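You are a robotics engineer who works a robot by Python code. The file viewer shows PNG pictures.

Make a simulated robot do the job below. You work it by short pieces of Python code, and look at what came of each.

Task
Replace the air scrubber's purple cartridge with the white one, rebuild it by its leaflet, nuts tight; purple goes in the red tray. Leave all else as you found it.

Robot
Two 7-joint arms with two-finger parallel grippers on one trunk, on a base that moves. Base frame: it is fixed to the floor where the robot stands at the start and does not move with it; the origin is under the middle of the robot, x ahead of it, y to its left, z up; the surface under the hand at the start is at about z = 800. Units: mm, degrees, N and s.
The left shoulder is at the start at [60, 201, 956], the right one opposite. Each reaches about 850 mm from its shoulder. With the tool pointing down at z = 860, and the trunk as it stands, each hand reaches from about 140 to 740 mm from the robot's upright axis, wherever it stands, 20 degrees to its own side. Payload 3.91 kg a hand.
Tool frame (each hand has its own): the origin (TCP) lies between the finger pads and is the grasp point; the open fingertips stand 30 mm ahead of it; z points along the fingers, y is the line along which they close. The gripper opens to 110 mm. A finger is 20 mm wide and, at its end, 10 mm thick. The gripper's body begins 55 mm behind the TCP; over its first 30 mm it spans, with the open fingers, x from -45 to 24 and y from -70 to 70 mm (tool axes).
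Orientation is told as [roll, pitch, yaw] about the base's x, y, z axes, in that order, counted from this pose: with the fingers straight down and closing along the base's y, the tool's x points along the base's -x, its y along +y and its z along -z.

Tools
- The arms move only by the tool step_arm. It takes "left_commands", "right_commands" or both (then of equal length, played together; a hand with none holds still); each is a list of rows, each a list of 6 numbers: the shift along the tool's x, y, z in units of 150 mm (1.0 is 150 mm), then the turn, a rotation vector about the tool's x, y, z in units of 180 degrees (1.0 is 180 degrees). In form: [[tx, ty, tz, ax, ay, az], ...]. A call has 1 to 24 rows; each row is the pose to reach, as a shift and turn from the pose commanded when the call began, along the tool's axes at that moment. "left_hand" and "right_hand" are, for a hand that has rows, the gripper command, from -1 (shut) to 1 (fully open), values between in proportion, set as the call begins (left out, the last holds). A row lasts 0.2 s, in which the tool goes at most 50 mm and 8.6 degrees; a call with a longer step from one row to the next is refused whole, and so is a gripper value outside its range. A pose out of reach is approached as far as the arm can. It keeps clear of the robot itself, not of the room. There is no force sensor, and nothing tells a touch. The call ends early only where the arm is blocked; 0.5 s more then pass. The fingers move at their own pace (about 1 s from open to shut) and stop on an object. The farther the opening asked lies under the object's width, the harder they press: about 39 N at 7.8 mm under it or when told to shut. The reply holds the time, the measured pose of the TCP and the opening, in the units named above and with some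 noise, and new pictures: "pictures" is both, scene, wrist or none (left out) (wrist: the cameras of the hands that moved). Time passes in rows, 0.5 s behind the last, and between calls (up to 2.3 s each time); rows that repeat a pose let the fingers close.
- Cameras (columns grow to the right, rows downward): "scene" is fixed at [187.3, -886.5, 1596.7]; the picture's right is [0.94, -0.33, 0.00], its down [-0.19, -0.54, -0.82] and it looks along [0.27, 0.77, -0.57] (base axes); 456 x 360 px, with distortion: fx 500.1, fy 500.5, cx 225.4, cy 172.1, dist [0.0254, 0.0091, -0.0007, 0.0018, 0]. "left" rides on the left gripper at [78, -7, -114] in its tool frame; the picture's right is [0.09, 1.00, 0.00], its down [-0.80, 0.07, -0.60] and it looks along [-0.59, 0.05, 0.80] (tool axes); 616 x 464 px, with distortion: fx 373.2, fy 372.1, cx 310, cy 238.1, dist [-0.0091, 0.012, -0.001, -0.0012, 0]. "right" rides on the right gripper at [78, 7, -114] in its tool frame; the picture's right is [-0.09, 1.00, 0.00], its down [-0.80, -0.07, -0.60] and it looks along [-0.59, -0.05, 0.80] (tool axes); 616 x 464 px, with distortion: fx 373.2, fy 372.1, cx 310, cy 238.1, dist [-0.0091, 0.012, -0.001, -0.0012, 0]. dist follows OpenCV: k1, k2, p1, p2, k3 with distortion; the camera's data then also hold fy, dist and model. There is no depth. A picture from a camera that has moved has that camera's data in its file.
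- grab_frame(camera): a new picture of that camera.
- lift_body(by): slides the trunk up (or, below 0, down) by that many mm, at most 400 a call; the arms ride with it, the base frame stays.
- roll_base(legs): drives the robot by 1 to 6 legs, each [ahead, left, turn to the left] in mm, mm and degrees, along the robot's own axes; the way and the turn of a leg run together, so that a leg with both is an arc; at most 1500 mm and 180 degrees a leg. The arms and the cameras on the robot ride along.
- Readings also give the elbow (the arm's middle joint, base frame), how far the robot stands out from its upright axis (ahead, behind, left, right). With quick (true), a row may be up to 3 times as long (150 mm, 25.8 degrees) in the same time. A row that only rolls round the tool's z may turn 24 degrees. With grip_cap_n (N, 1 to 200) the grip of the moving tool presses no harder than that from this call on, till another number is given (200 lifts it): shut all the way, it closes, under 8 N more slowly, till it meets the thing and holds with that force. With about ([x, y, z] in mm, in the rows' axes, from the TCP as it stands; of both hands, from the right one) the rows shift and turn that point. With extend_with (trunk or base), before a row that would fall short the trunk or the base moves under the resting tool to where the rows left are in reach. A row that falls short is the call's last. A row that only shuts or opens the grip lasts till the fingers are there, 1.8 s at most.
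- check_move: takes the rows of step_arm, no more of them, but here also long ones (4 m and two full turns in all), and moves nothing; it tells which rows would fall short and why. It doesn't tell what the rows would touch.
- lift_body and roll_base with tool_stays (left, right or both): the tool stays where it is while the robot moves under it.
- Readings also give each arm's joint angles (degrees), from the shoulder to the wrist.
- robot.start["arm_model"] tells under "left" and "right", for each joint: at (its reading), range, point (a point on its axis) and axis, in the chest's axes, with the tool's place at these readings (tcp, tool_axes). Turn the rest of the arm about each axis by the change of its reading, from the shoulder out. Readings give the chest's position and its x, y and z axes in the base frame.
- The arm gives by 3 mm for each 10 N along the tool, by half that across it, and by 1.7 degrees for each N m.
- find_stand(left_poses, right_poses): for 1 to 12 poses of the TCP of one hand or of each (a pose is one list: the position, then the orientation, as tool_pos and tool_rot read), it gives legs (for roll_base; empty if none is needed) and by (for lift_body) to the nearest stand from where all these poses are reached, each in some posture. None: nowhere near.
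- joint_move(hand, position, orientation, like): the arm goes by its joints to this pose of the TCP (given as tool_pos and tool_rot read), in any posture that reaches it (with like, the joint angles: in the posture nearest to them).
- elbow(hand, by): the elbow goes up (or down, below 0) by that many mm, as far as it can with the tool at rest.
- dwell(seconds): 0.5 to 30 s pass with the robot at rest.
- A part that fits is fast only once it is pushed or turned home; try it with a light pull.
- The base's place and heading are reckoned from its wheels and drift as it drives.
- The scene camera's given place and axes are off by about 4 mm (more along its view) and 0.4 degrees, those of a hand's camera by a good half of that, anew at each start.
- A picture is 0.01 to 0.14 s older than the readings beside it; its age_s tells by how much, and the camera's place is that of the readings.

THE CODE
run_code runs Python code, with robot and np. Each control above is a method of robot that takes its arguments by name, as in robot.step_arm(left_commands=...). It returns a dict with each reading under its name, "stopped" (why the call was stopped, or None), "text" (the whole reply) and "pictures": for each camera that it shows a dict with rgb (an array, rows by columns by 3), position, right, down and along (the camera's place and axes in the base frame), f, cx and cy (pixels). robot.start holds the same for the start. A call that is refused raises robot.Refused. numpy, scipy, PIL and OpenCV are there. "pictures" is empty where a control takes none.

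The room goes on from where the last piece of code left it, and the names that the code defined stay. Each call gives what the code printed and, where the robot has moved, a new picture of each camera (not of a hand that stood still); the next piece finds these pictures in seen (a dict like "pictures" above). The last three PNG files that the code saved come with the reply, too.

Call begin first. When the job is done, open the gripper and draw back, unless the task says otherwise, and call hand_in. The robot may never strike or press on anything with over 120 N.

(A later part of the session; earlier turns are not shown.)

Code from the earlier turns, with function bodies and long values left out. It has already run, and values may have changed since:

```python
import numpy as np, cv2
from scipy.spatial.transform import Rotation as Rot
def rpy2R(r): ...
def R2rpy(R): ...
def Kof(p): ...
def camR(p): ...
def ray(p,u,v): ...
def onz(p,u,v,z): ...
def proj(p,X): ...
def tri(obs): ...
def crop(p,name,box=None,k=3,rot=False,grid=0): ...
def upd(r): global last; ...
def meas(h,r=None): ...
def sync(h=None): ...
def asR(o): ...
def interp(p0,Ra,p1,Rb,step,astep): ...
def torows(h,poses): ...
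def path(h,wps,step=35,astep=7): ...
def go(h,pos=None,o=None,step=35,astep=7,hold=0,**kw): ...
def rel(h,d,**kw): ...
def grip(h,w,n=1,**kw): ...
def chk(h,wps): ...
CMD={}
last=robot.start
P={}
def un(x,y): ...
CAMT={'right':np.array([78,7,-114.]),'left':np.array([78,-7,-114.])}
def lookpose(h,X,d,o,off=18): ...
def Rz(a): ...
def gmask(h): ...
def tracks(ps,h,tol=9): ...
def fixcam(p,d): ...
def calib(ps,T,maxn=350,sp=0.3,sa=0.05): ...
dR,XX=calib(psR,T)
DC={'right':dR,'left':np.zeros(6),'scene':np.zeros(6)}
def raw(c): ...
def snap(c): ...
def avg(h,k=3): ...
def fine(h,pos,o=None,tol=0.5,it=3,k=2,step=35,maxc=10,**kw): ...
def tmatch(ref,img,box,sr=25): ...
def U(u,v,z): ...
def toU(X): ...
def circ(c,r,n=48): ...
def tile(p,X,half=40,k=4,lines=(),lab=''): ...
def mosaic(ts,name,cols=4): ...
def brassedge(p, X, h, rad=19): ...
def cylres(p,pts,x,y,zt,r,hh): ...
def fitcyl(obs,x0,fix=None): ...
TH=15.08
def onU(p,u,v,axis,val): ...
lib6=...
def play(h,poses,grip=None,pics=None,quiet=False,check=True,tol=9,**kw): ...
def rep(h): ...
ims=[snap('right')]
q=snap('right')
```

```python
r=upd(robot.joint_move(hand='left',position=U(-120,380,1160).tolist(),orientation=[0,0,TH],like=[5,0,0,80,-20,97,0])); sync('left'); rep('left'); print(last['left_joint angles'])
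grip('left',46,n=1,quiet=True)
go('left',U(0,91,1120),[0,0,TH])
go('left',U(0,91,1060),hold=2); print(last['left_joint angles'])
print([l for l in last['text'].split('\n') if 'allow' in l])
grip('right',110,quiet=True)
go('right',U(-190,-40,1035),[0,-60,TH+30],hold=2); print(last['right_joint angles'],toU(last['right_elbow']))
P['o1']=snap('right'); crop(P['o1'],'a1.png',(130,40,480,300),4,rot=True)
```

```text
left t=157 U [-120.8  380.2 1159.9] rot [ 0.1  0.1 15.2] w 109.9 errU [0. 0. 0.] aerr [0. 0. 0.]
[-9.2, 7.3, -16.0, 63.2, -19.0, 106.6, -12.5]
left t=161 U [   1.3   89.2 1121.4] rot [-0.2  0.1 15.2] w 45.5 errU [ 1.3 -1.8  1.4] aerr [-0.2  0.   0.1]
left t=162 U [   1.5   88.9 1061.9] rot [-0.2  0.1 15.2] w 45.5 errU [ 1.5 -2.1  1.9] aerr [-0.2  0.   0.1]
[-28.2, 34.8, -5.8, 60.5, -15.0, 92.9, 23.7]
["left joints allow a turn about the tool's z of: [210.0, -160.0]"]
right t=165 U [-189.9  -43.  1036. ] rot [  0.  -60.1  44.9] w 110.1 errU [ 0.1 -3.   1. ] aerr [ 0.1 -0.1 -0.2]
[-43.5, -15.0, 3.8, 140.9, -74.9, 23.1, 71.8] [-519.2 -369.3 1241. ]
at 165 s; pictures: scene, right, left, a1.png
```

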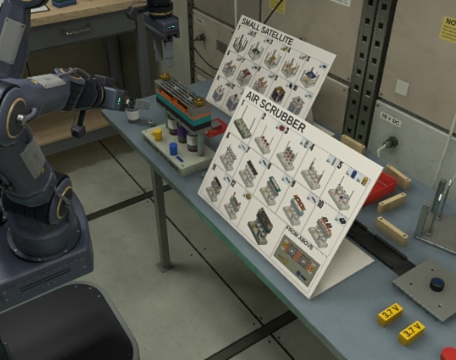

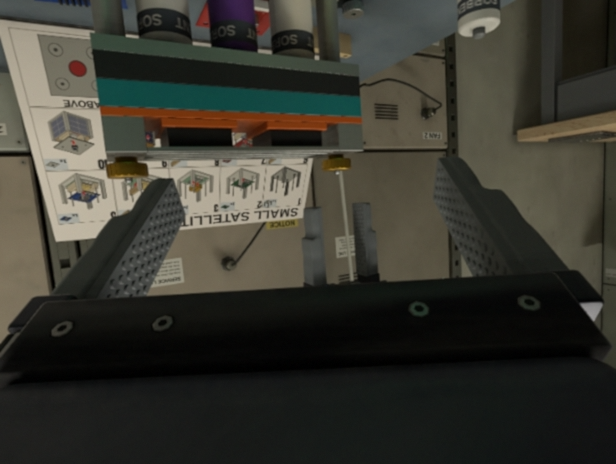

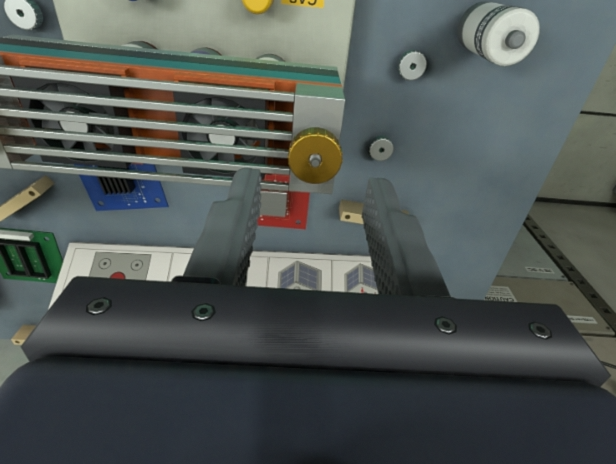

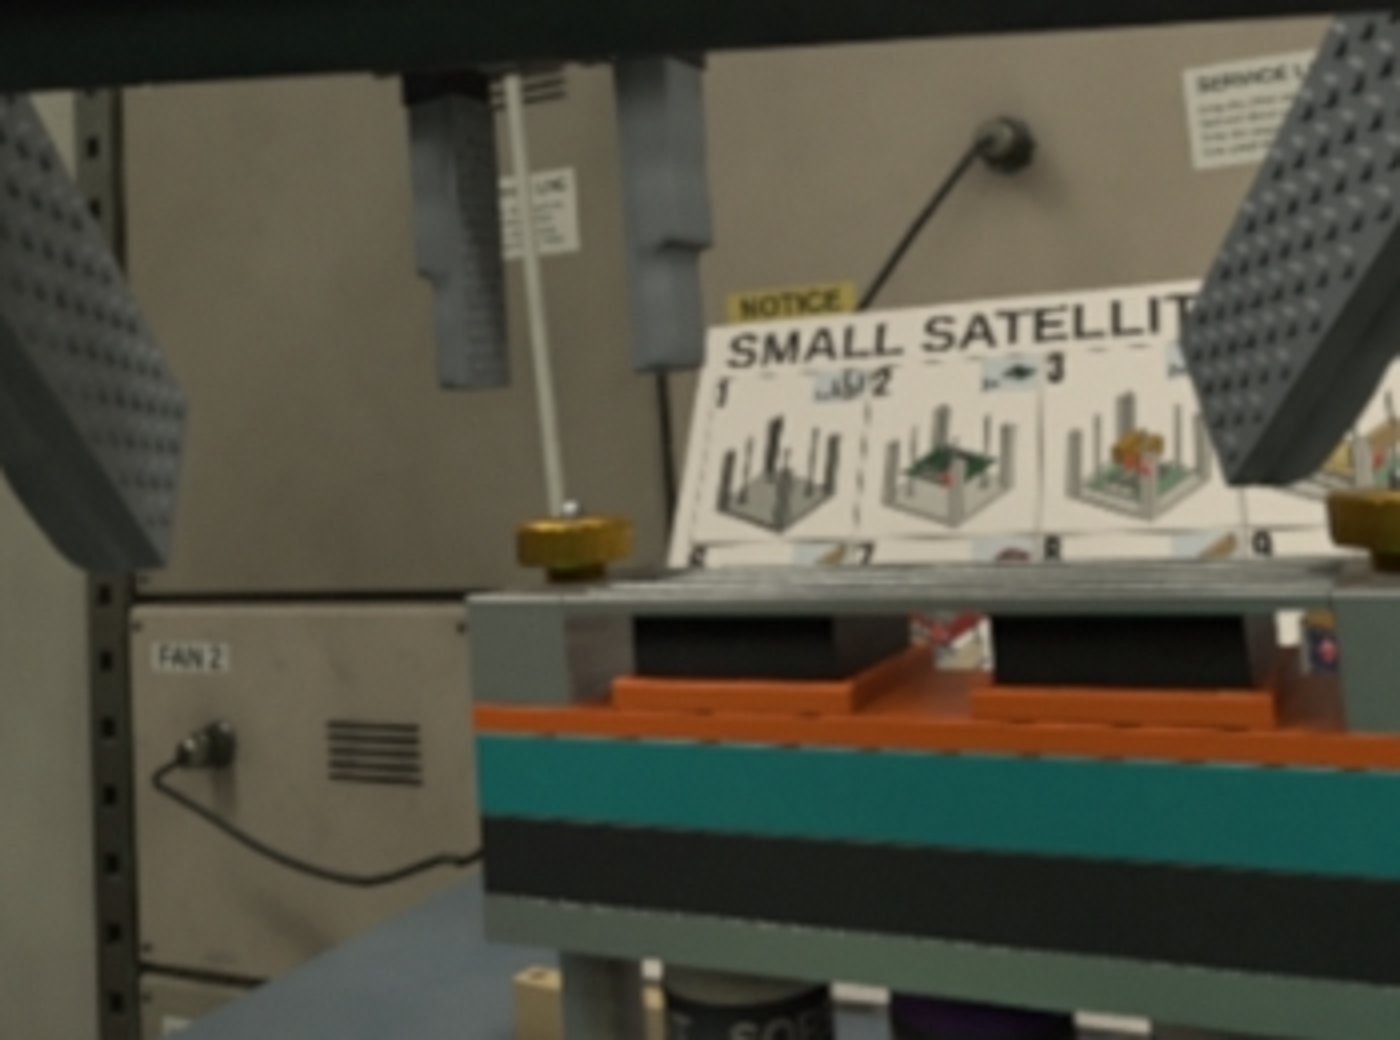

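```python
lib7=r'''
def trim(h,n=4,amp=3):
    # average the readings over a few small moves in free air and correct my book-keeping of the commanded pose
    p0,Ra=CMD[h]; E=[];A=[]
    for i in range(n):
        go(h,p0+[0,0,amp*((n-1-i)%2)],hold=1,quiet=True); p,R=meas(h); E.append(p-CMD[h][0]); A.append(Rot.from_matrix(R@Ra.T).as_rotvec())
    e=np.mean(E,0); a=np.mean(A,0); CMD[h]=(p0+e,Rot.from_rotvec(a).as_matrix()@Ra)
    go(h,p0,Ra,hold=1,quiet=True); print('trim',h,e,np.round(np.degrees(a),2).tolist())
def spin(h,yaw0,yaw1,dz=0,rate=20,hold=0,**kw):
    p,R=CMD[h]; n=int(np.ceil(abs(yaw1-yaw0)/rate))
    ps=[(p+np.array([0,0,dz*i/n]),R@Rz(-(yaw1-yaw0)*i/n)) for i in range(1,n+1)]
    return play(h,ps+[ps[-1]]*hold,**kw)
def camtool(h,p):
    # the picture p with its pose taken from the commanded pose instead of the noisy reading
    q=dict(p); c,Rc=CMD[h]; M,t=MOUNT[h]; R=Rc@M; q['position']=c+Rc@t; q['right'],q['down'],q['along']=R.T; return q
def csnap(h): return camtool(h,raw(h))
def nutxy(p,X,zt=None):
    x,e=fitcyl([(p,brassedge(p,X,''))],[X[0],X[1],X[2],14,10],fix={2:X[2],3:14,4:10} if zt is None else {3:14,4:10}); return x[:3],e
'''
open('lib7.py','w').write(lib7); exec(lib7)
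MOUNT={}
for h in('left','right'):
    pp=fixcam(robot.start['pictures'][h],DC[h]); t,R=meas(h,robot.start); MOUNT[h]=(R.T@camR(pp),R.T@(pp['position']-t)); print(h,MOUNT[h][1],np.round(MOUNT[h][0],3).tolist())
go('right',U(-145,7,1032),hold=1)
go('left',U(0,91,1040),step=15); trim('left')
XL=U(0,91,999.3); obs=[]; y=0
for y1 in (0,90,-90,-170):
    if y1!=y: spin('left',y,y1,hold=2,quiet=True); y=y1
    q=csnap('left'); x,e=nutxy(q,XL); obs.append(q); print(y,toU(x),round(e,2),toU(meas('left')[0]),last['left_joint angles'])
mosaic([tile(q,XL,half=50,lines=[circ(XL,14),circ(XL-[0,0,10],14),[XL+[0,0,3.2]]]) for q in obs],'a1.png')
```

```text
left [  81.2   -7.1 -116. ] [[0.085, -0.804, -0.588], [0.996, 0.067, 0.052], [-0.003, -0.59, 0.807]]
right [  80.4   10.2 -116.4] [[-0.081, -0.8, -0.595], [0.997, -0.064, -0.05], [0.002, -0.597, 0.802]]
right t=166 U [-146.9    3.6 1032.6] rot [ -0.1 -60.   44.9] w 110.1 errU [-1.9 -3.4  0.6] aerr [-0.  -0.  -0.3]
left t=167 U [  -0.8   87.8 1040.7] rot [-0.2  0.1 15.2] w 45.5 errU [-0.8 -3.2  0.7] aerr [-0.2  0.   0.1]
trim left [ 0.7 -1.8  1.2] [-0.24, 0.01, 0.12]
0 [  2.8  90.9 999.3] 0.84 [  -0.8   92.3 1038.9] [-27.8, 34.0, -6.0, 65.7, -15.5, 88.3, 23.7]
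90 [ -1.   90.7 999.3] 0.58 [  -0.3   92.7 1039.2] [-37.5, 35.8, -23.9, 65.2, -5.5, 87.4, 107.4]
-90 [  1.1  88.8 999.3] 0.46 [   0.4   92.6 1040.6] [-18.0, 34.7, 11.3, 64.8, -24.5, 90.9, -60.7]
-170 [ -0.2  87.1 999.3] 0.78 [   0.8   93.2 1038.9] [-9.7, 36.1, 25.9, 64.9, -32.1, 93.3, -136.4]
at 176 s; pictures: scene, right, left, a1.png
```

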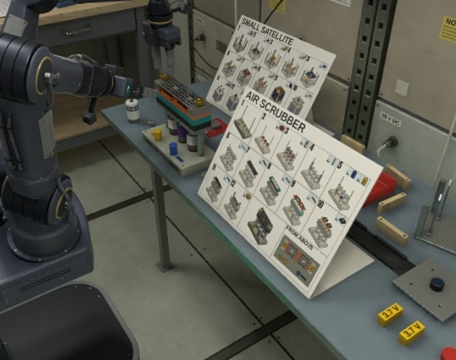

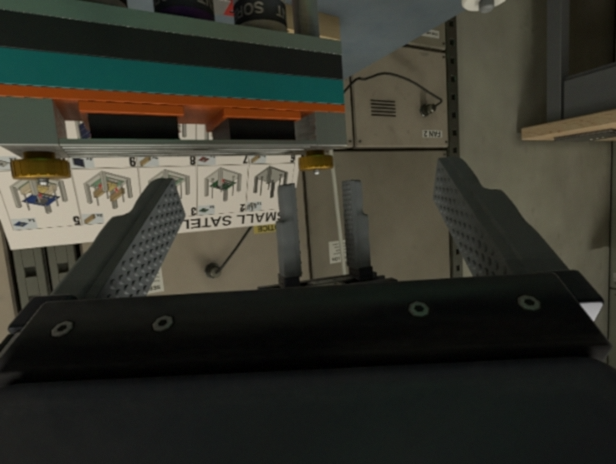

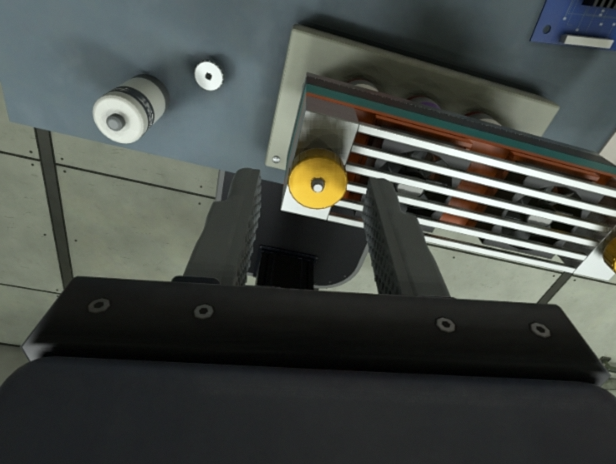

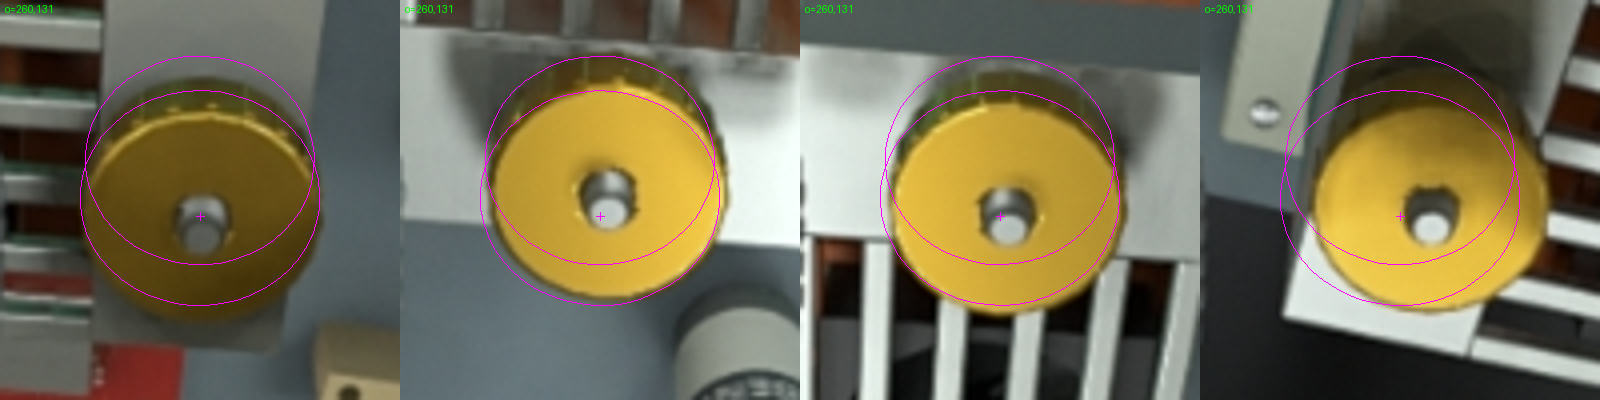

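```python
MOUNT['left']=(MOUNT['left'][0],np.array([81.8,-8.5,-114.4]))
MOUNT['right']=(MOUNT['right'][0],np.array([78,7,-114.])+MOUNT['right'][0]@dR[:3]); print(MOUNT['right'][1])
def campose(h):
    p=raw(h); R=camR(fixcam(p,DC[h]))@MOUNT[h][0].T; Rn=camR(p)
    return np.array(p['position'])-R@CAMT[h],R
def nutoff(h,X):
    q=csnap(h); x,e=nutxy(q,X); c,R=CMD[h]; ax=c+R[:,2]*(X[2]-5-c[2])/R[2,2]
    d=x-ax; d[2]=0; return d,e,q
go('left',U(0,91,1030),step=8,hold=1)
for i in range(3):
    d,e,q=nutoff('left',XL); print('off',toU(XL+d)-toU(XL),round(e,2),'cam-based',toU(campose('left')[0]),'read',toU(meas('left')[0]),'cmd',toU(CMD['left'][0]))
    if np.linalg.norm(d)<0.4: break
    rel('left',d,hold=1,quiet=True)
rel('left',[0,0,1017-CMD['left'][0][2]],step=5,hold=1)
d,e,q=nutoff('left',XL); print('off',toU(XL+d)-toU(XL),round(e,2),'cam-based',toU(campose('left')[0]))
P['n0']=snap('right'); crop(P['n0'],'a1.png',(250,120,390,230),8,rot=True); crop(q,'a2.png',(210,120,420,280),5)
```

```text
[  79.2    9.5 -115.7]
left t=177 U [  -0.1   93.8 1029.3] rot [   0.     0.2 -155.1] w 45.5 errU [-0.1  2.8 -0.7] aerr [ 0.1 -0.2 -0.2]
off [ 2.1 -2.6  0. ] 1.14 cam-based [  -1.6   93.4 1029.7] read [  -0.1   93.8 1029.3] cmd [   0.   91. 1030.]
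off [0.1 0.3 0. ] 1.01 cam-based [   0.5   91.6 1030.8] read [   0.4   90.7 1029.5] cmd [   2.1   88.4 1030. ]
left t=178 U [   2.4   89.9 1018. ] rot [   0.     0.2 -155.1] w 45.5 errU [0.3 1.5 1. ] aerr [ 0.1 -0.2 -0.2]
off [0.8 1.8 0. ] 1.33 cam-based [   0.8   88.9 1017.5]
at 178 s; pictures: scene, left, a1.png, a2.png
```

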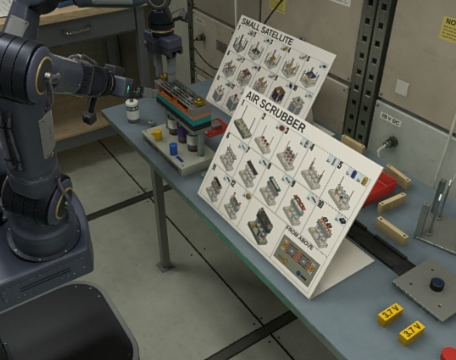

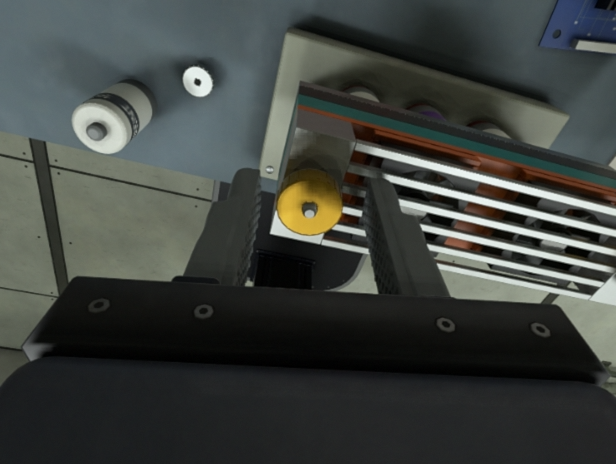

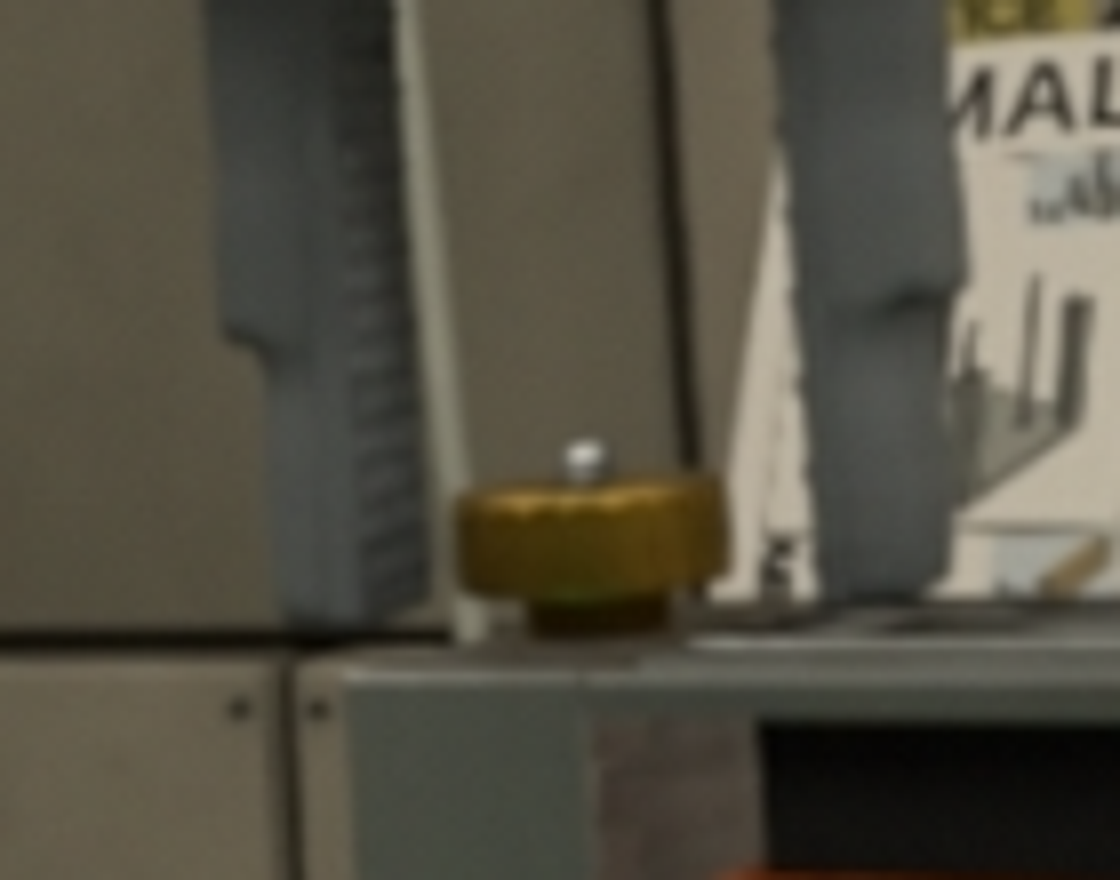

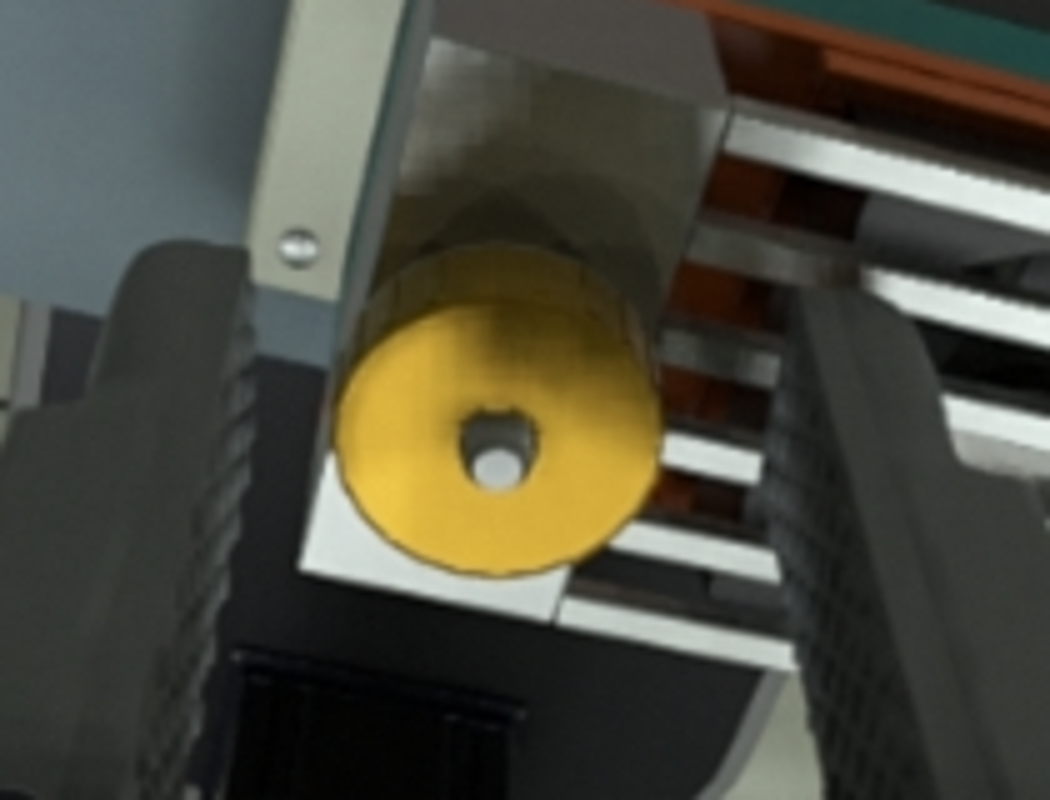

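```python
print(toU(onz(q,309.4,213.4,1002.5))-toU(CMD['left'][0]))
rel('left',U(0.3,1.0,0)-U(0,0,0),hold=1,quiet=True)
grip('left',0,n=1,grip_cap_n=200); 
P['n1']=snap('right'); q1=csnap('left')
spin('left',-170,-130,rate=5,hold=1)
P['n2']=snap('right'); q2=csnap('left')
print('stack shift',tmatch(P['n1']['rgb'],P['n2']['rgb'],(150,20,345,135),10))
a=crop(P['n1'],'t.jpg',(260,120,380,220),6,rot=True);b=crop(P['n2'],'t.jpg',(260,120,380,220),6,rot=True)
c=crop(q1,'t.jpg',(250,150,370,250),6);d=crop(q2,'t.jpg',(250,150,370,250),6)
mosaic([np.array(x) for x in(a,b,c,d)],'a1.png',2)
```

```text
[  0.1   1.5 -14.5]
left t=180 U [   1.4   90.  1016.5] rot [   0.     0.1 -155. ] w 26.2 errU [-1.   0.6 -0.5] aerr [ 0.  -0.1 -0.1]
left t=182 U [   1.9   91.5 1015.8] rot [  -0.2    0.3 -115.1] w 25.9 errU [-0.5  2.1 -1.2] aerr [ 0.4  0.1 -0.2]
stack shift (array([-0.4, -0. ]), np.float32(0.9933399))
at 182 s; pictures: scene, left, a1.png
```

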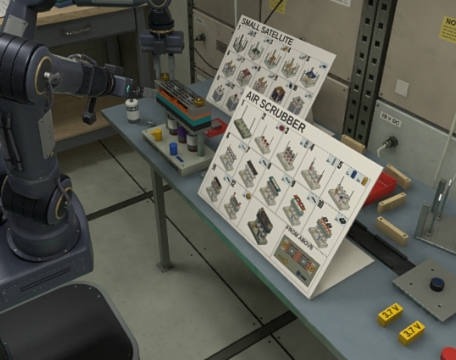

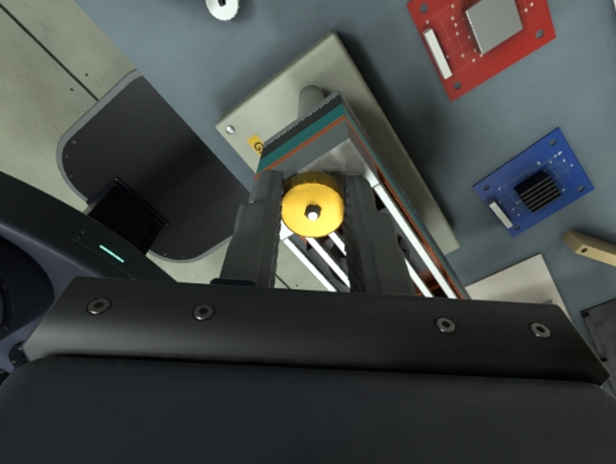

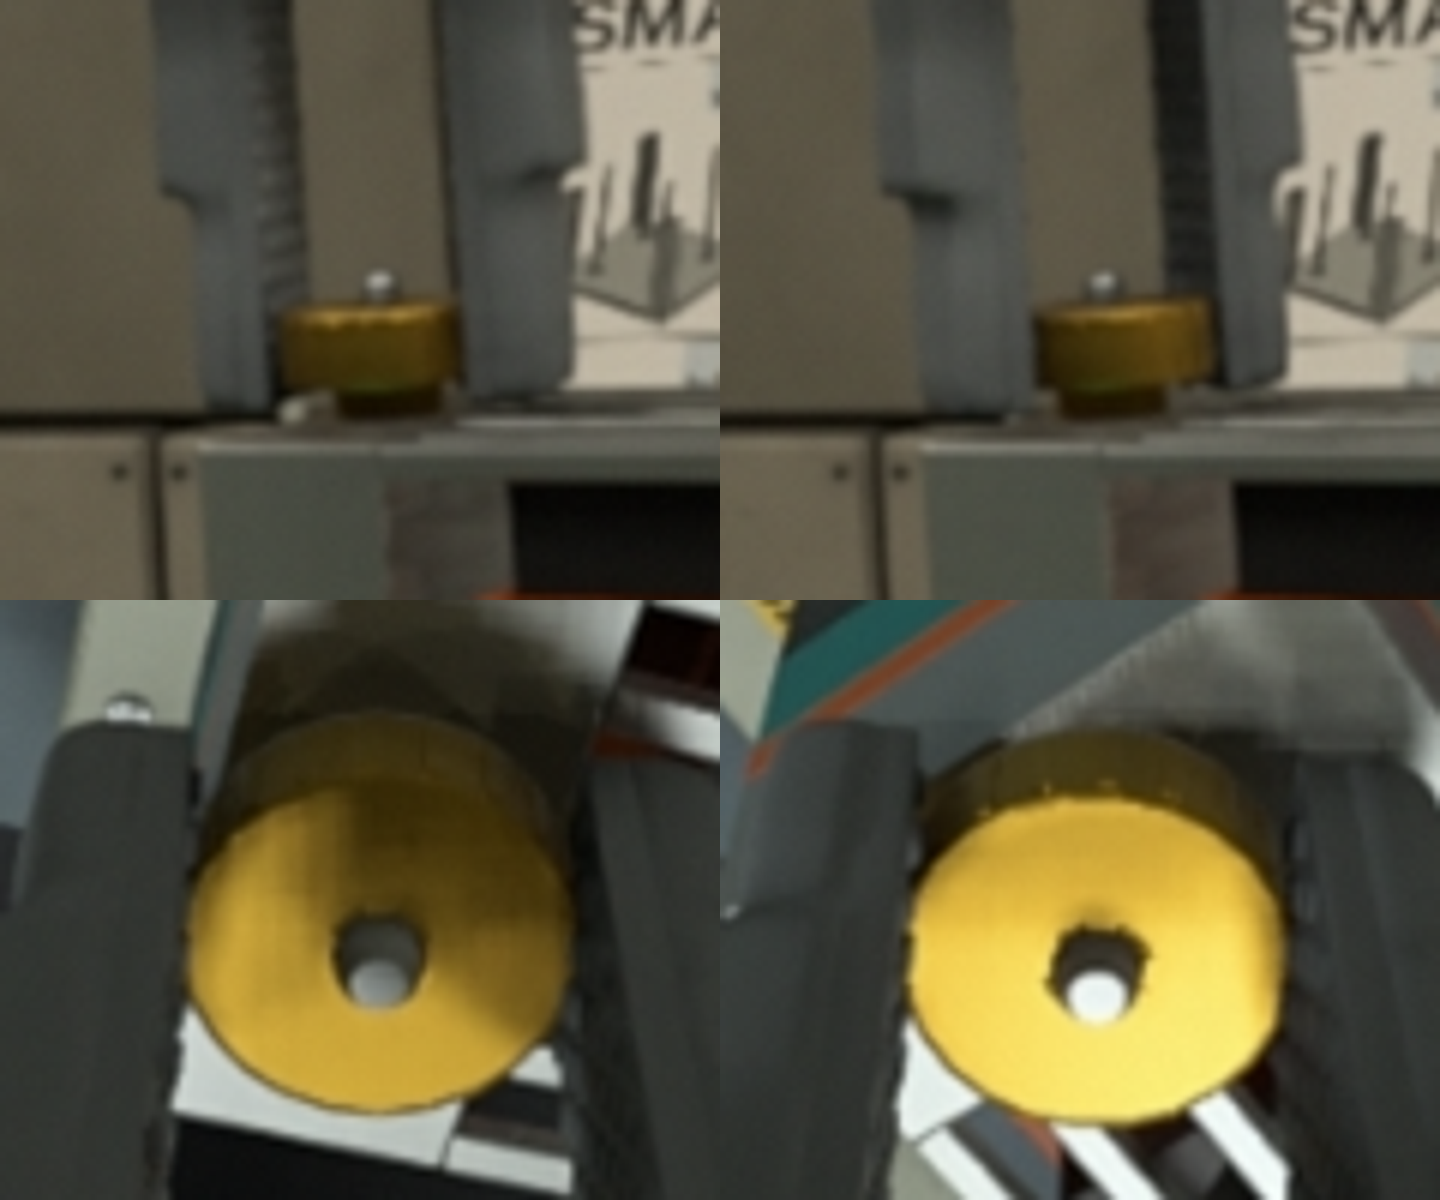

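```python
spin('left',-130,10,dz=1.0,rate=12,hold=1); P['n3']=snap('right'); q3=csnap('left')
spin('left',10,130,dz=0.8,rate=12,hold=1); P['n4']=snap('right'); q4=csnap('left')
print('stack shift',tmatch(P['n1']['rgb'],P['n4']['rgb'],(150,20,345,135),10), last['left_joint angles'])
grip('left',42,n=1); P['n5']=snap('right'); q5=csnap('left')
mosaic([np.array(crop(P[k],'t.jpg',(280,130,360,200),6,rot=True)) for k in('n1','n3','n4','n5')]+[np.array(crop(x,'t.jpg',(270,170,350,240),6)) for x in(q1,q3,q4,q5)],'a1.png',4)
```

```text
left t=185 U [  -0.7   90.7 1017.6] rot [ 0.2  0.3 24.6] w 25.8 errU [-3.1  1.3 -0.4] aerr [ 0.1  0.4 -0.5]
left t=187 U [   2.    89.4 1018.4] rot [  0.2   0.2 144.8] w 25.8 errU [-0.4 -0.1 -0.4] aerr [-0.3 -0.  -0.3]
stack shift (array([-0. ,  0.1]), np.float32(0.9856587)) [-42.4, 38.2, -33.9, 68.1, 0.7, 83.5, 143.5]
left t=188 U [   3.8   90.5 1018.5] rot [ -0.3   0.  144.9] w 42.0 errU [ 1.4  1.1 -0.3] aerr [ 0.2 -0.2 -0.2]
at 188 s; pictures: scene, left, a1.png
```

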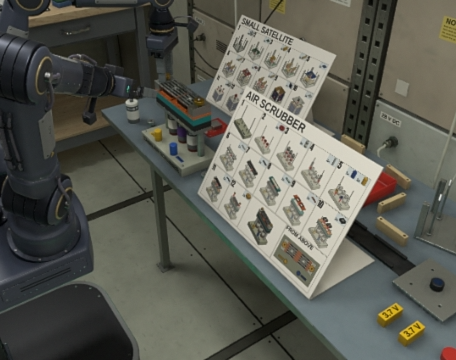

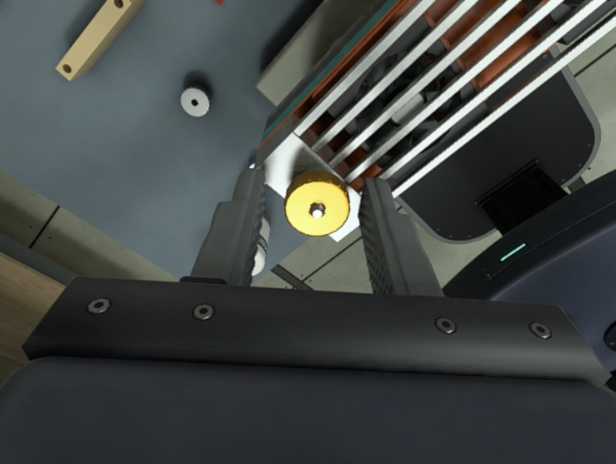

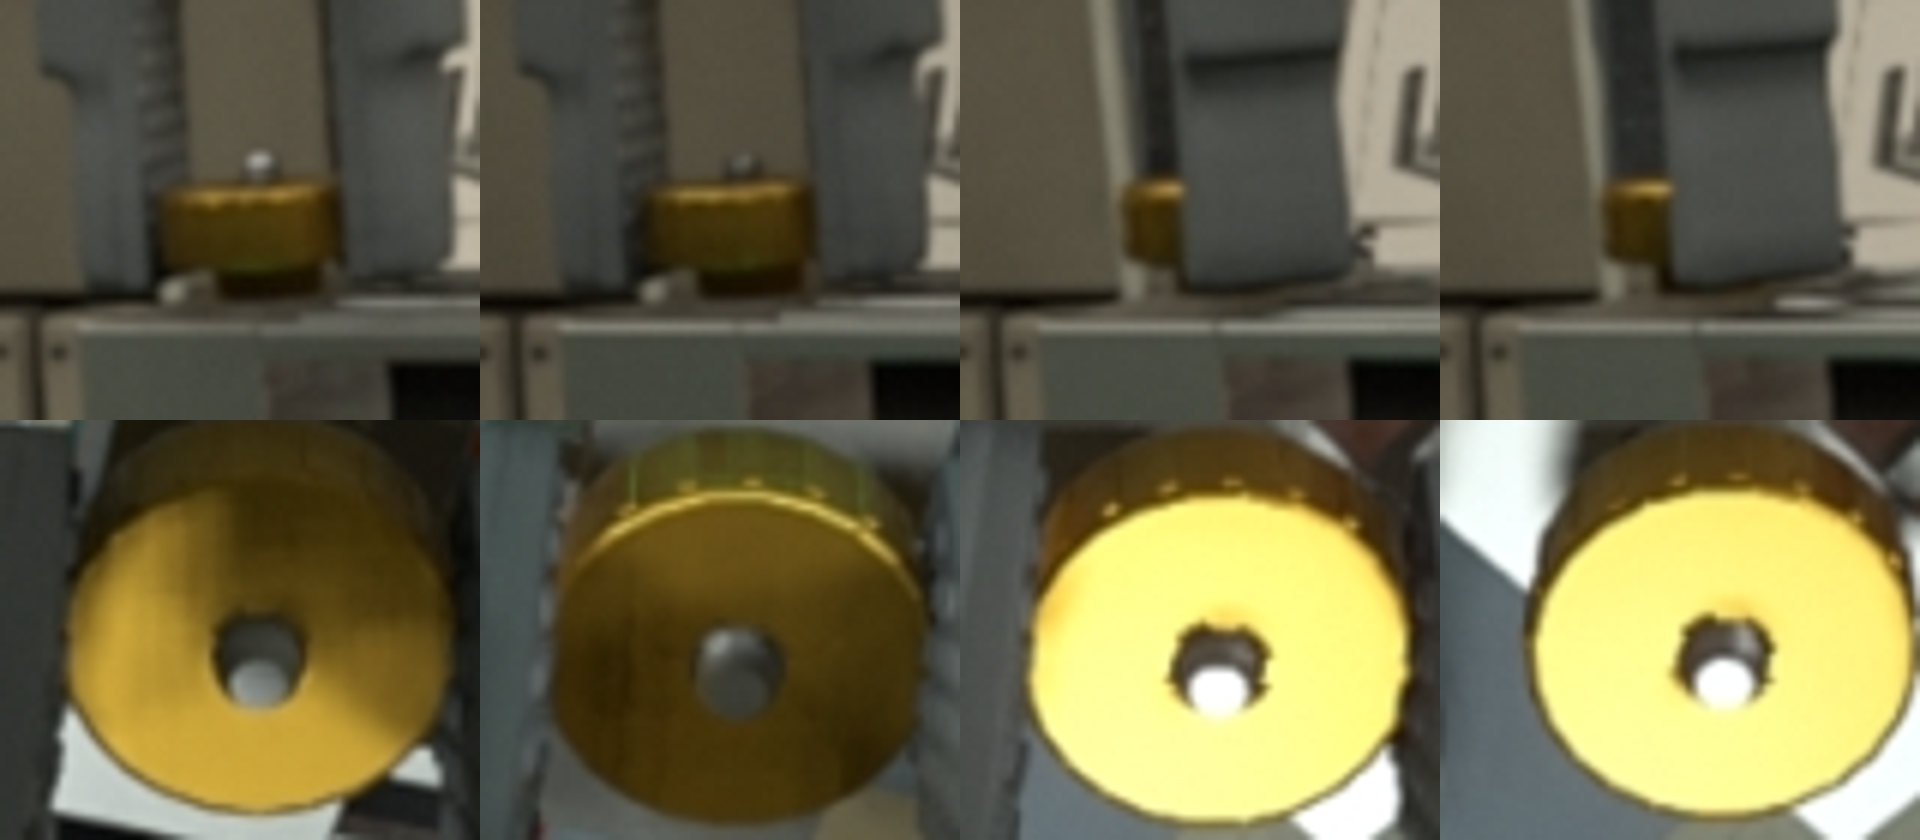

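```python
def nutrise(ref,q,box,sbox,ppm):
    s1,c1=tmatch(ref['rgb'],q['rgb'],box,16); s0,c0_=tmatch(ref['rgb'],q['rgb'],sbox,8)
    return np.round((s1-s0)/ppm,2).tolist(),round(float(c1),2)
ppm=np.linalg.norm(proj(P['n0'],XL+[0,0,1])-proj(P['n0'],XL)); print(ppm, proj(P['n0'],XL))
NB=(304,152,328,171); SB=(200,60,335,135)
rel('left',U(-0.8,0.2,0)-U(0,0,0),quiet=True)
spin('left',130,-170,dz=-0.9,rate=23,hold=1)
shots=[snap('right')]; print(nutrise(P['n0'],shots[-1],NB,SB,ppm))
for i in range(2):
    grip('left',0,quiet=True)
    spin('left',-170,130,dz=0.8,rate=15,hold=1)
    grip('left',42,quiet=True)
    spin('left',130,-170,rate=23,hold=1)
    shots.append(snap('right')); print(nutrise(P['n0'],shots[-1],NB,SB,ppm))
mosaic([np.array(crop(x,'t.jpg',(280,130,360,200),6,rot=True)) for x in [P['n0']]+shots],'a1.png',4)
```

```text
1.2359568777311465 [[315.2 166.2]]
left t=192 U [   1.6   91.3 1016.3] rot [  -0.1    0.3 -155.4] w 42.0 errU [ 0.   1.7 -1.6] aerr [ 0.2 -0.2 -0.5]
([0.09, 0.7], 0.98)
left t=198 U [   2.    89.8 1018.6] rot [  0.1  -0.1 144.8] w 26.6 errU [ 0.4  0.2 -0.1] aerr [-0.   0.1 -0.3]
left t=203 U [   3.4   91.8 1017.2] rot [   0.     0.2 -155.5] w 41.6 errU [ 1.8  2.2 -1.5] aerr [ 0.1 -0.2 -0.6]
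([0.29, 1.5], 0.95)
left t=209 U [   1.2   89.4 1019.9] rot [  0.1   0.2 144.8] w 26.7 errU [-0.4 -0.2  0.4] aerr [-0.2 -0.1 -0.3]
left t=213 U [   1.8   90.4 1019.1] rot [   0.    -0.1 -155.3] w 41.6 errU [ 0.2  0.8 -0.4] aerr [-0.   0.1 -0.4]
([0.25, 2.34], 0.88)
at 213 s; pictures: scene, left, a1.png
```

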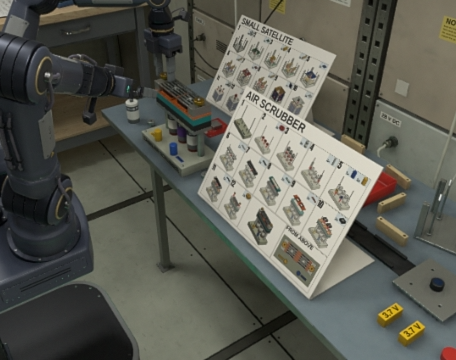

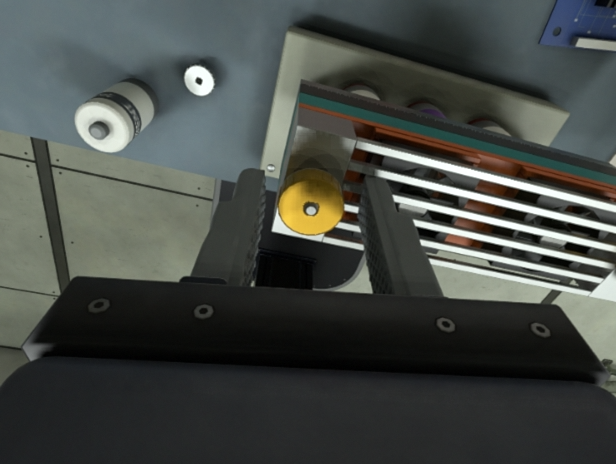

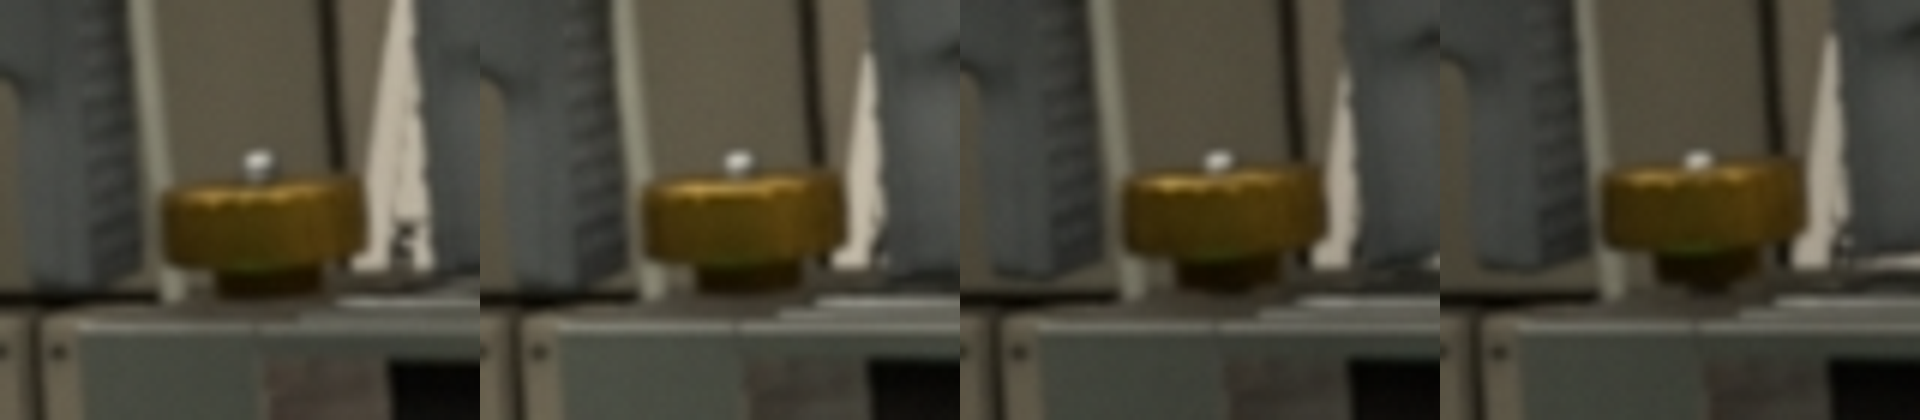

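```python
def unscrew(h,obs,NB,SB,ppm,y0,y1,rise,nmax,prev):
    per=(y1-y0)/360; shots=[]
    for i in range(nmax):
        grip(h,0,quiet=True)
        spin(h,y0,y1,dz=per+0.6,rate=15,hold=1,quiet=True); zr=meas(h)[0][2]-CMD[h][0][2]
        grip(h,42,quiet=True)
        spin(h,y1,y0,dz=-0.6,rate=23,hold=1,quiet=True)
        q=snap(obs); shots.append(q); k=int(round(rise*ppm))
        (dx,dz),c=nutrise(prev,q,(NB[0],NB[1]+k,NB[2],NB[3]+k),SB,ppm); rise+=dz; prev=q
        print('stroke',i,'dx',dx,'dz',dz,'rise %.2f'%rise,c,'zerr %.1f'%zr,toU(CMD[h][0]))
        if dz<0.45*per or abs(dx)>1 or dz>2: break
    return rise,prev,shots
NB=(296,156,312,168); NB=(300,156,330,167)
rise,prev,sh=unscrew('left','right',NB,SB,ppm,-170,130,2.4,5,shots[-1])
mosaic([np.array(crop(x,'t.jpg',(280,130,360,200),5,rot=True)) for x in sh],'a1.png',5)
```

```text
stroke 0 dx 0.01 dz 0.81 rise 3.21 0.91 zerr -1.6 [   1.6   89.6 1020.3]
stroke 1 dx 0.21 dz 0.88 rise 4.09 0.92 zerr -1.1 [   1.6   89.6 1021.2]
stroke 2 dx 0.06 dz 0.15 rise 4.24 0.93 zerr -0.7 [   1.6   89.6 1022. ]
at 245 s; pictures: scene, a1.png
```

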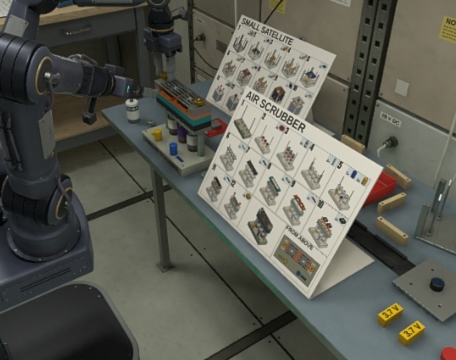

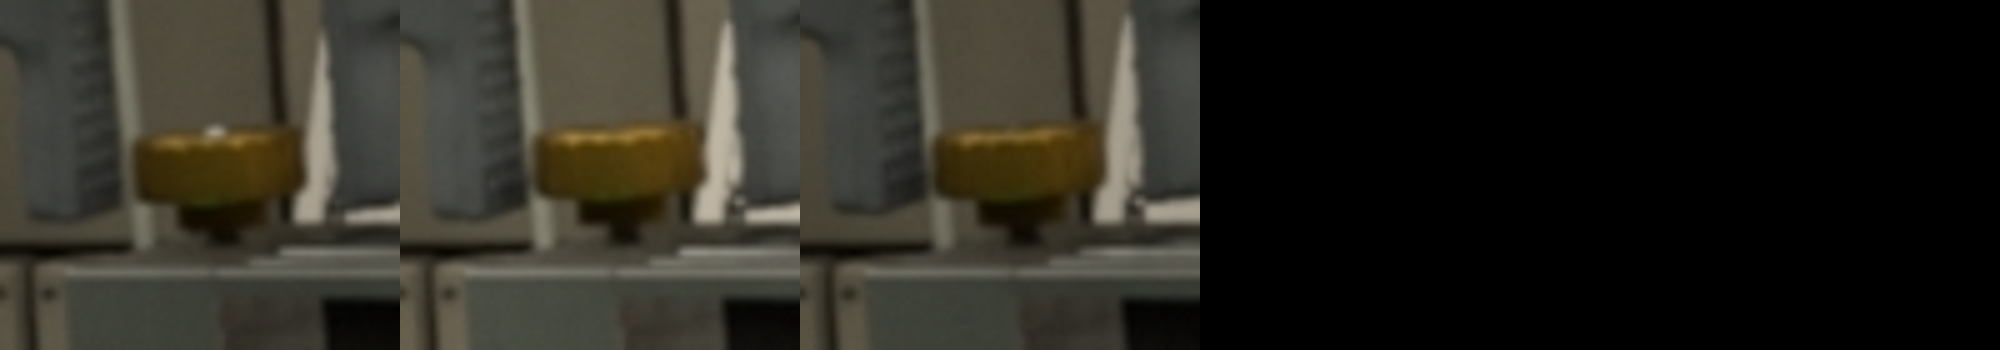

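```python
grip('left',0,quiet=True); g0=csnap('left'); a=snap('right'); zgrip=CMD['left'][0][2]
spin('left',-170,10,dz=3.5,rate=12,hold=1); b=snap('right'); g1=csnap('left')
k=5; print(nutrise(a,b,(306,156+k,326,167+k),SB,ppm))
mosaic([np.array(crop(x,'t.jpg',(280,130,360,200),6,rot=True)) for x in(a,b)]+[np.array(crop(x,'t.jpg',(270,170,350,240),6)) for x in(g0,g1)],'a1.png',4)
```

```text
left t=250 U [   0.1   91.  1024.6] rot [ 0.1  0.  24.8] w 25.9 errU [-1.5  1.4 -0.9] aerr [ 0.1  0.  -0.3]
([1.31, 3.29], 0.87)
at 250 s; pictures: scene, left, a1.png
```

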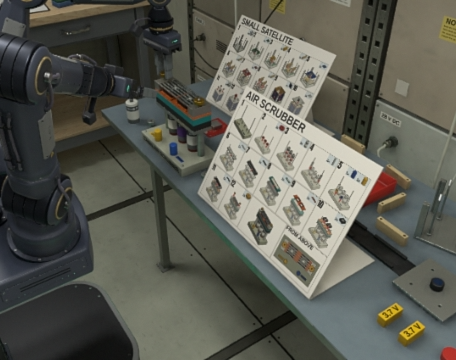

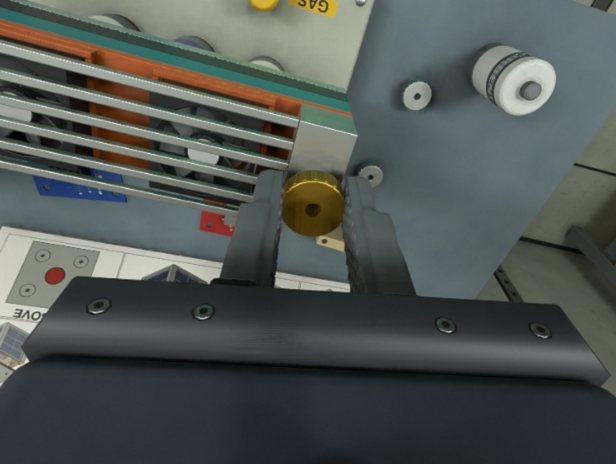

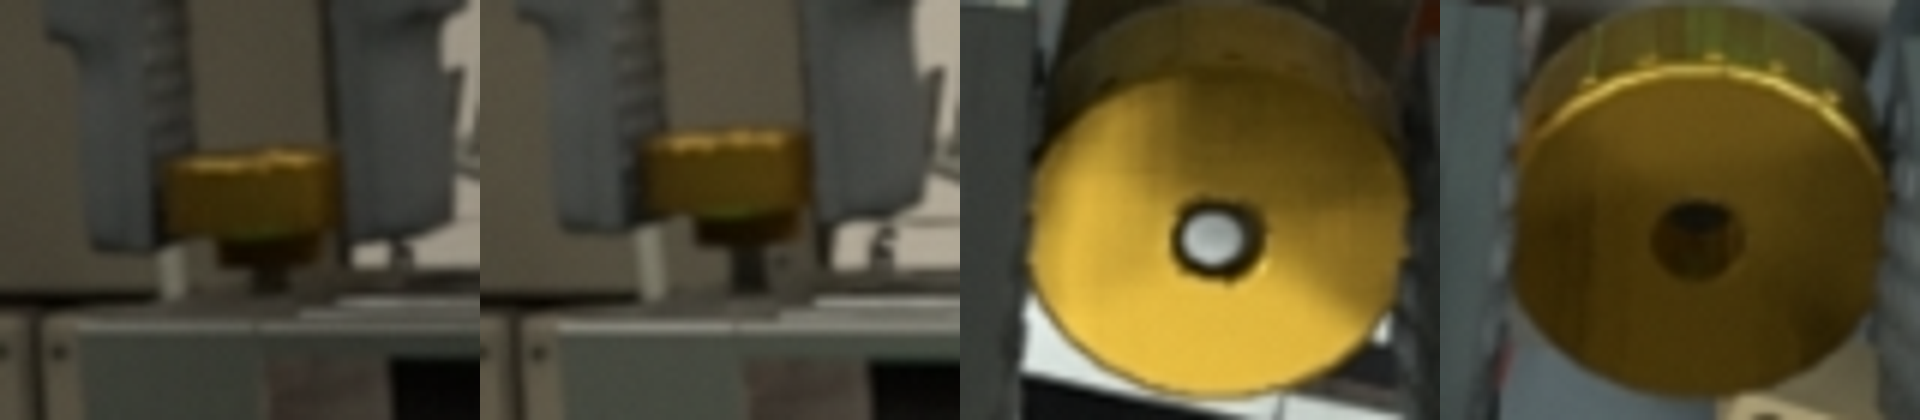

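```python
rel('left',[0,0,14],step=4,hold=1,quiet=True); r1=snap('right')
rel('left',[0,0,16],step=8,hold=1); r2=snap('right'); P['nutheldL']=csnap('left')
mosaic([np.array(crop(x,'t.jpg',(280,130,360,220),6,rot=True)) for x in(r1,r2)],'a1.png',2)
P['rodL_obs']=r2
go('left',U(45,245,1050),[0,0,TH])
go('left',U(45,245,900),hold=1); ta=snap('left')
go('left',U(45,245,852),step=12,hold=1); tb=snap('left')
crop(ta,'a2.png',(0,0,616,300),2,grid=40)
```

```text
left t=252 U [   2.1   90.5 1055.3] rot [ 0.   0.1 24.8] w 25.9 errU [ 0.5  0.9 -0.2] aerr [-0.   0.1 -0.3]
left t=253 U [  44.7  248.1 1049.5] rot [ 0.  -0.2 14.7] w 25.9 errU [-0.3  3.1 -0.5] aerr [ 0.1 -0.2 -0.4]
left t=255 U [ 47.7 247.2 902. ] rot [-0.1  0.  14.8] w 25.9 errU [2.7 2.2 2. ] aerr [-0.1 -0.  -0.3]
left t=256 U [ 45.8 246.4 852.3] rot [-0.1  0.  14.8] w 25.9 errU [0.8 1.4 0.3] aerr [-0.1 -0.  -0.3]
at 256 s; pictures: scene, left, a1.png, a2.png
```

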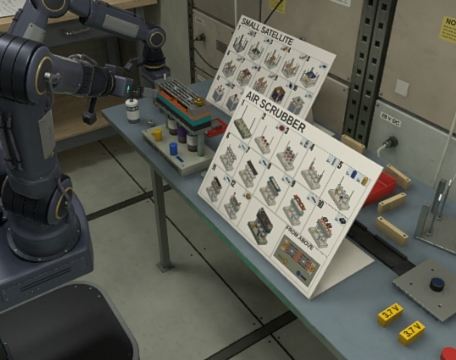

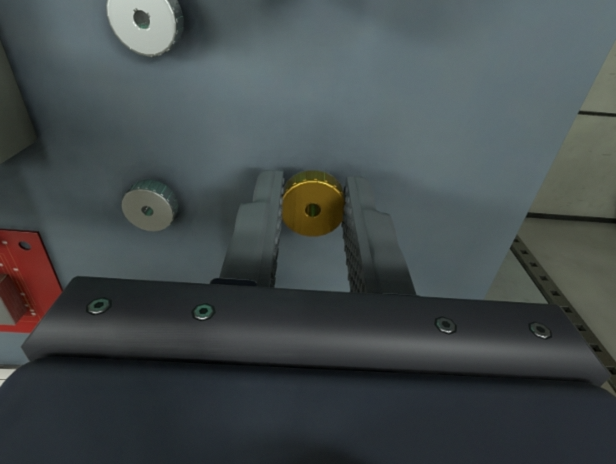

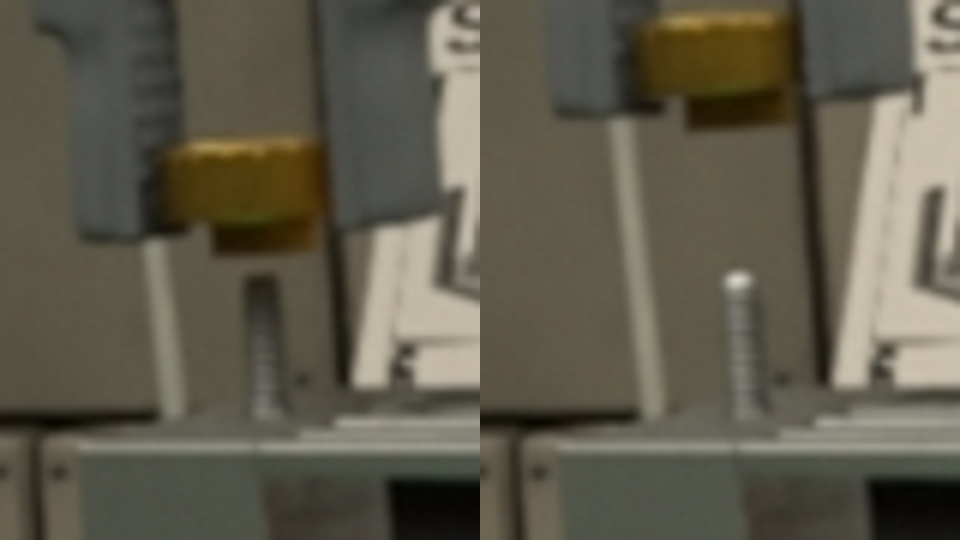

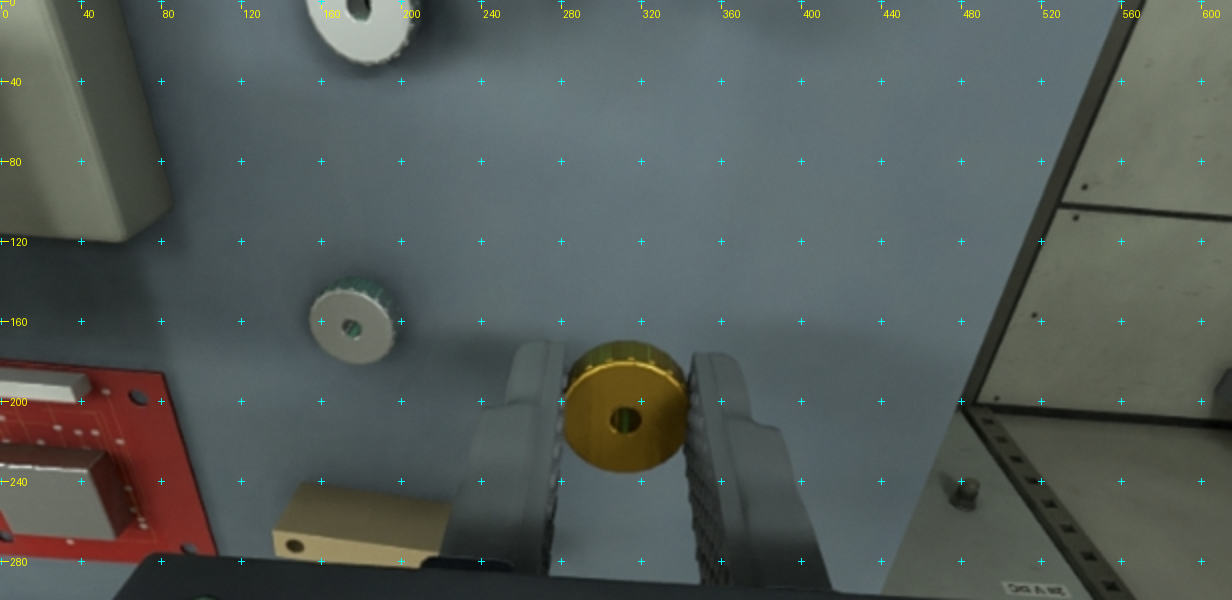

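```python
X_,e_=tri([(ta,80.5,185.5),(tb,38,231.5)]); print(toU(X_),e_)
def touchdown(h,zs,box,X):
    # lower in steps; box: a patch of the still surroundings at place X; tells the true drop per step from the picture
    ref=csnap(h); uv=proj(ref,X)[0]; g=(proj(ref,X+np.array([0,0,1.]))[0]-uv); z0=CMD[h][0][2]; out=[]
    for z in zs:
        rel(h,[0,0,z-CMD[h][0][2]],step=3,hold=1,quiet=True); q=csnap(h)
        sh,c=tmatch(ref['rgb'],q['rgb'],box,25); drop=sh@g/(g@g)
        print('cmd %.1f'%z,'seen %.1f'%(z0-drop),'read %.1f'%meas(h)[0][2],round(float(c),2)); out.append(z0-drop)
        if (z0-drop)-z>1.6: break
    return out
Xs=onz(tb,147.5,210.5,818); print(toU(Xs))
touchdown('left',[848,845,843,841.5,840,838.5,837],(122,178,180,235),Xs)
```

```text
[ 90.3 104.3 803.9] [[0.5, 0.4], [-0.7, -0.4]]
[ 62.9 171.7 818. ]
cmd 848.0 seen 849.1 read 847.6 0.98
cmd 845.0 seen 846.3 read 845.5 0.95
cmd 843.0 seen 844.4 read 844.3 0.94
cmd 841.5 seen 843.6 read 842.4 0.94
at 258 s; pictures: scene, left
```

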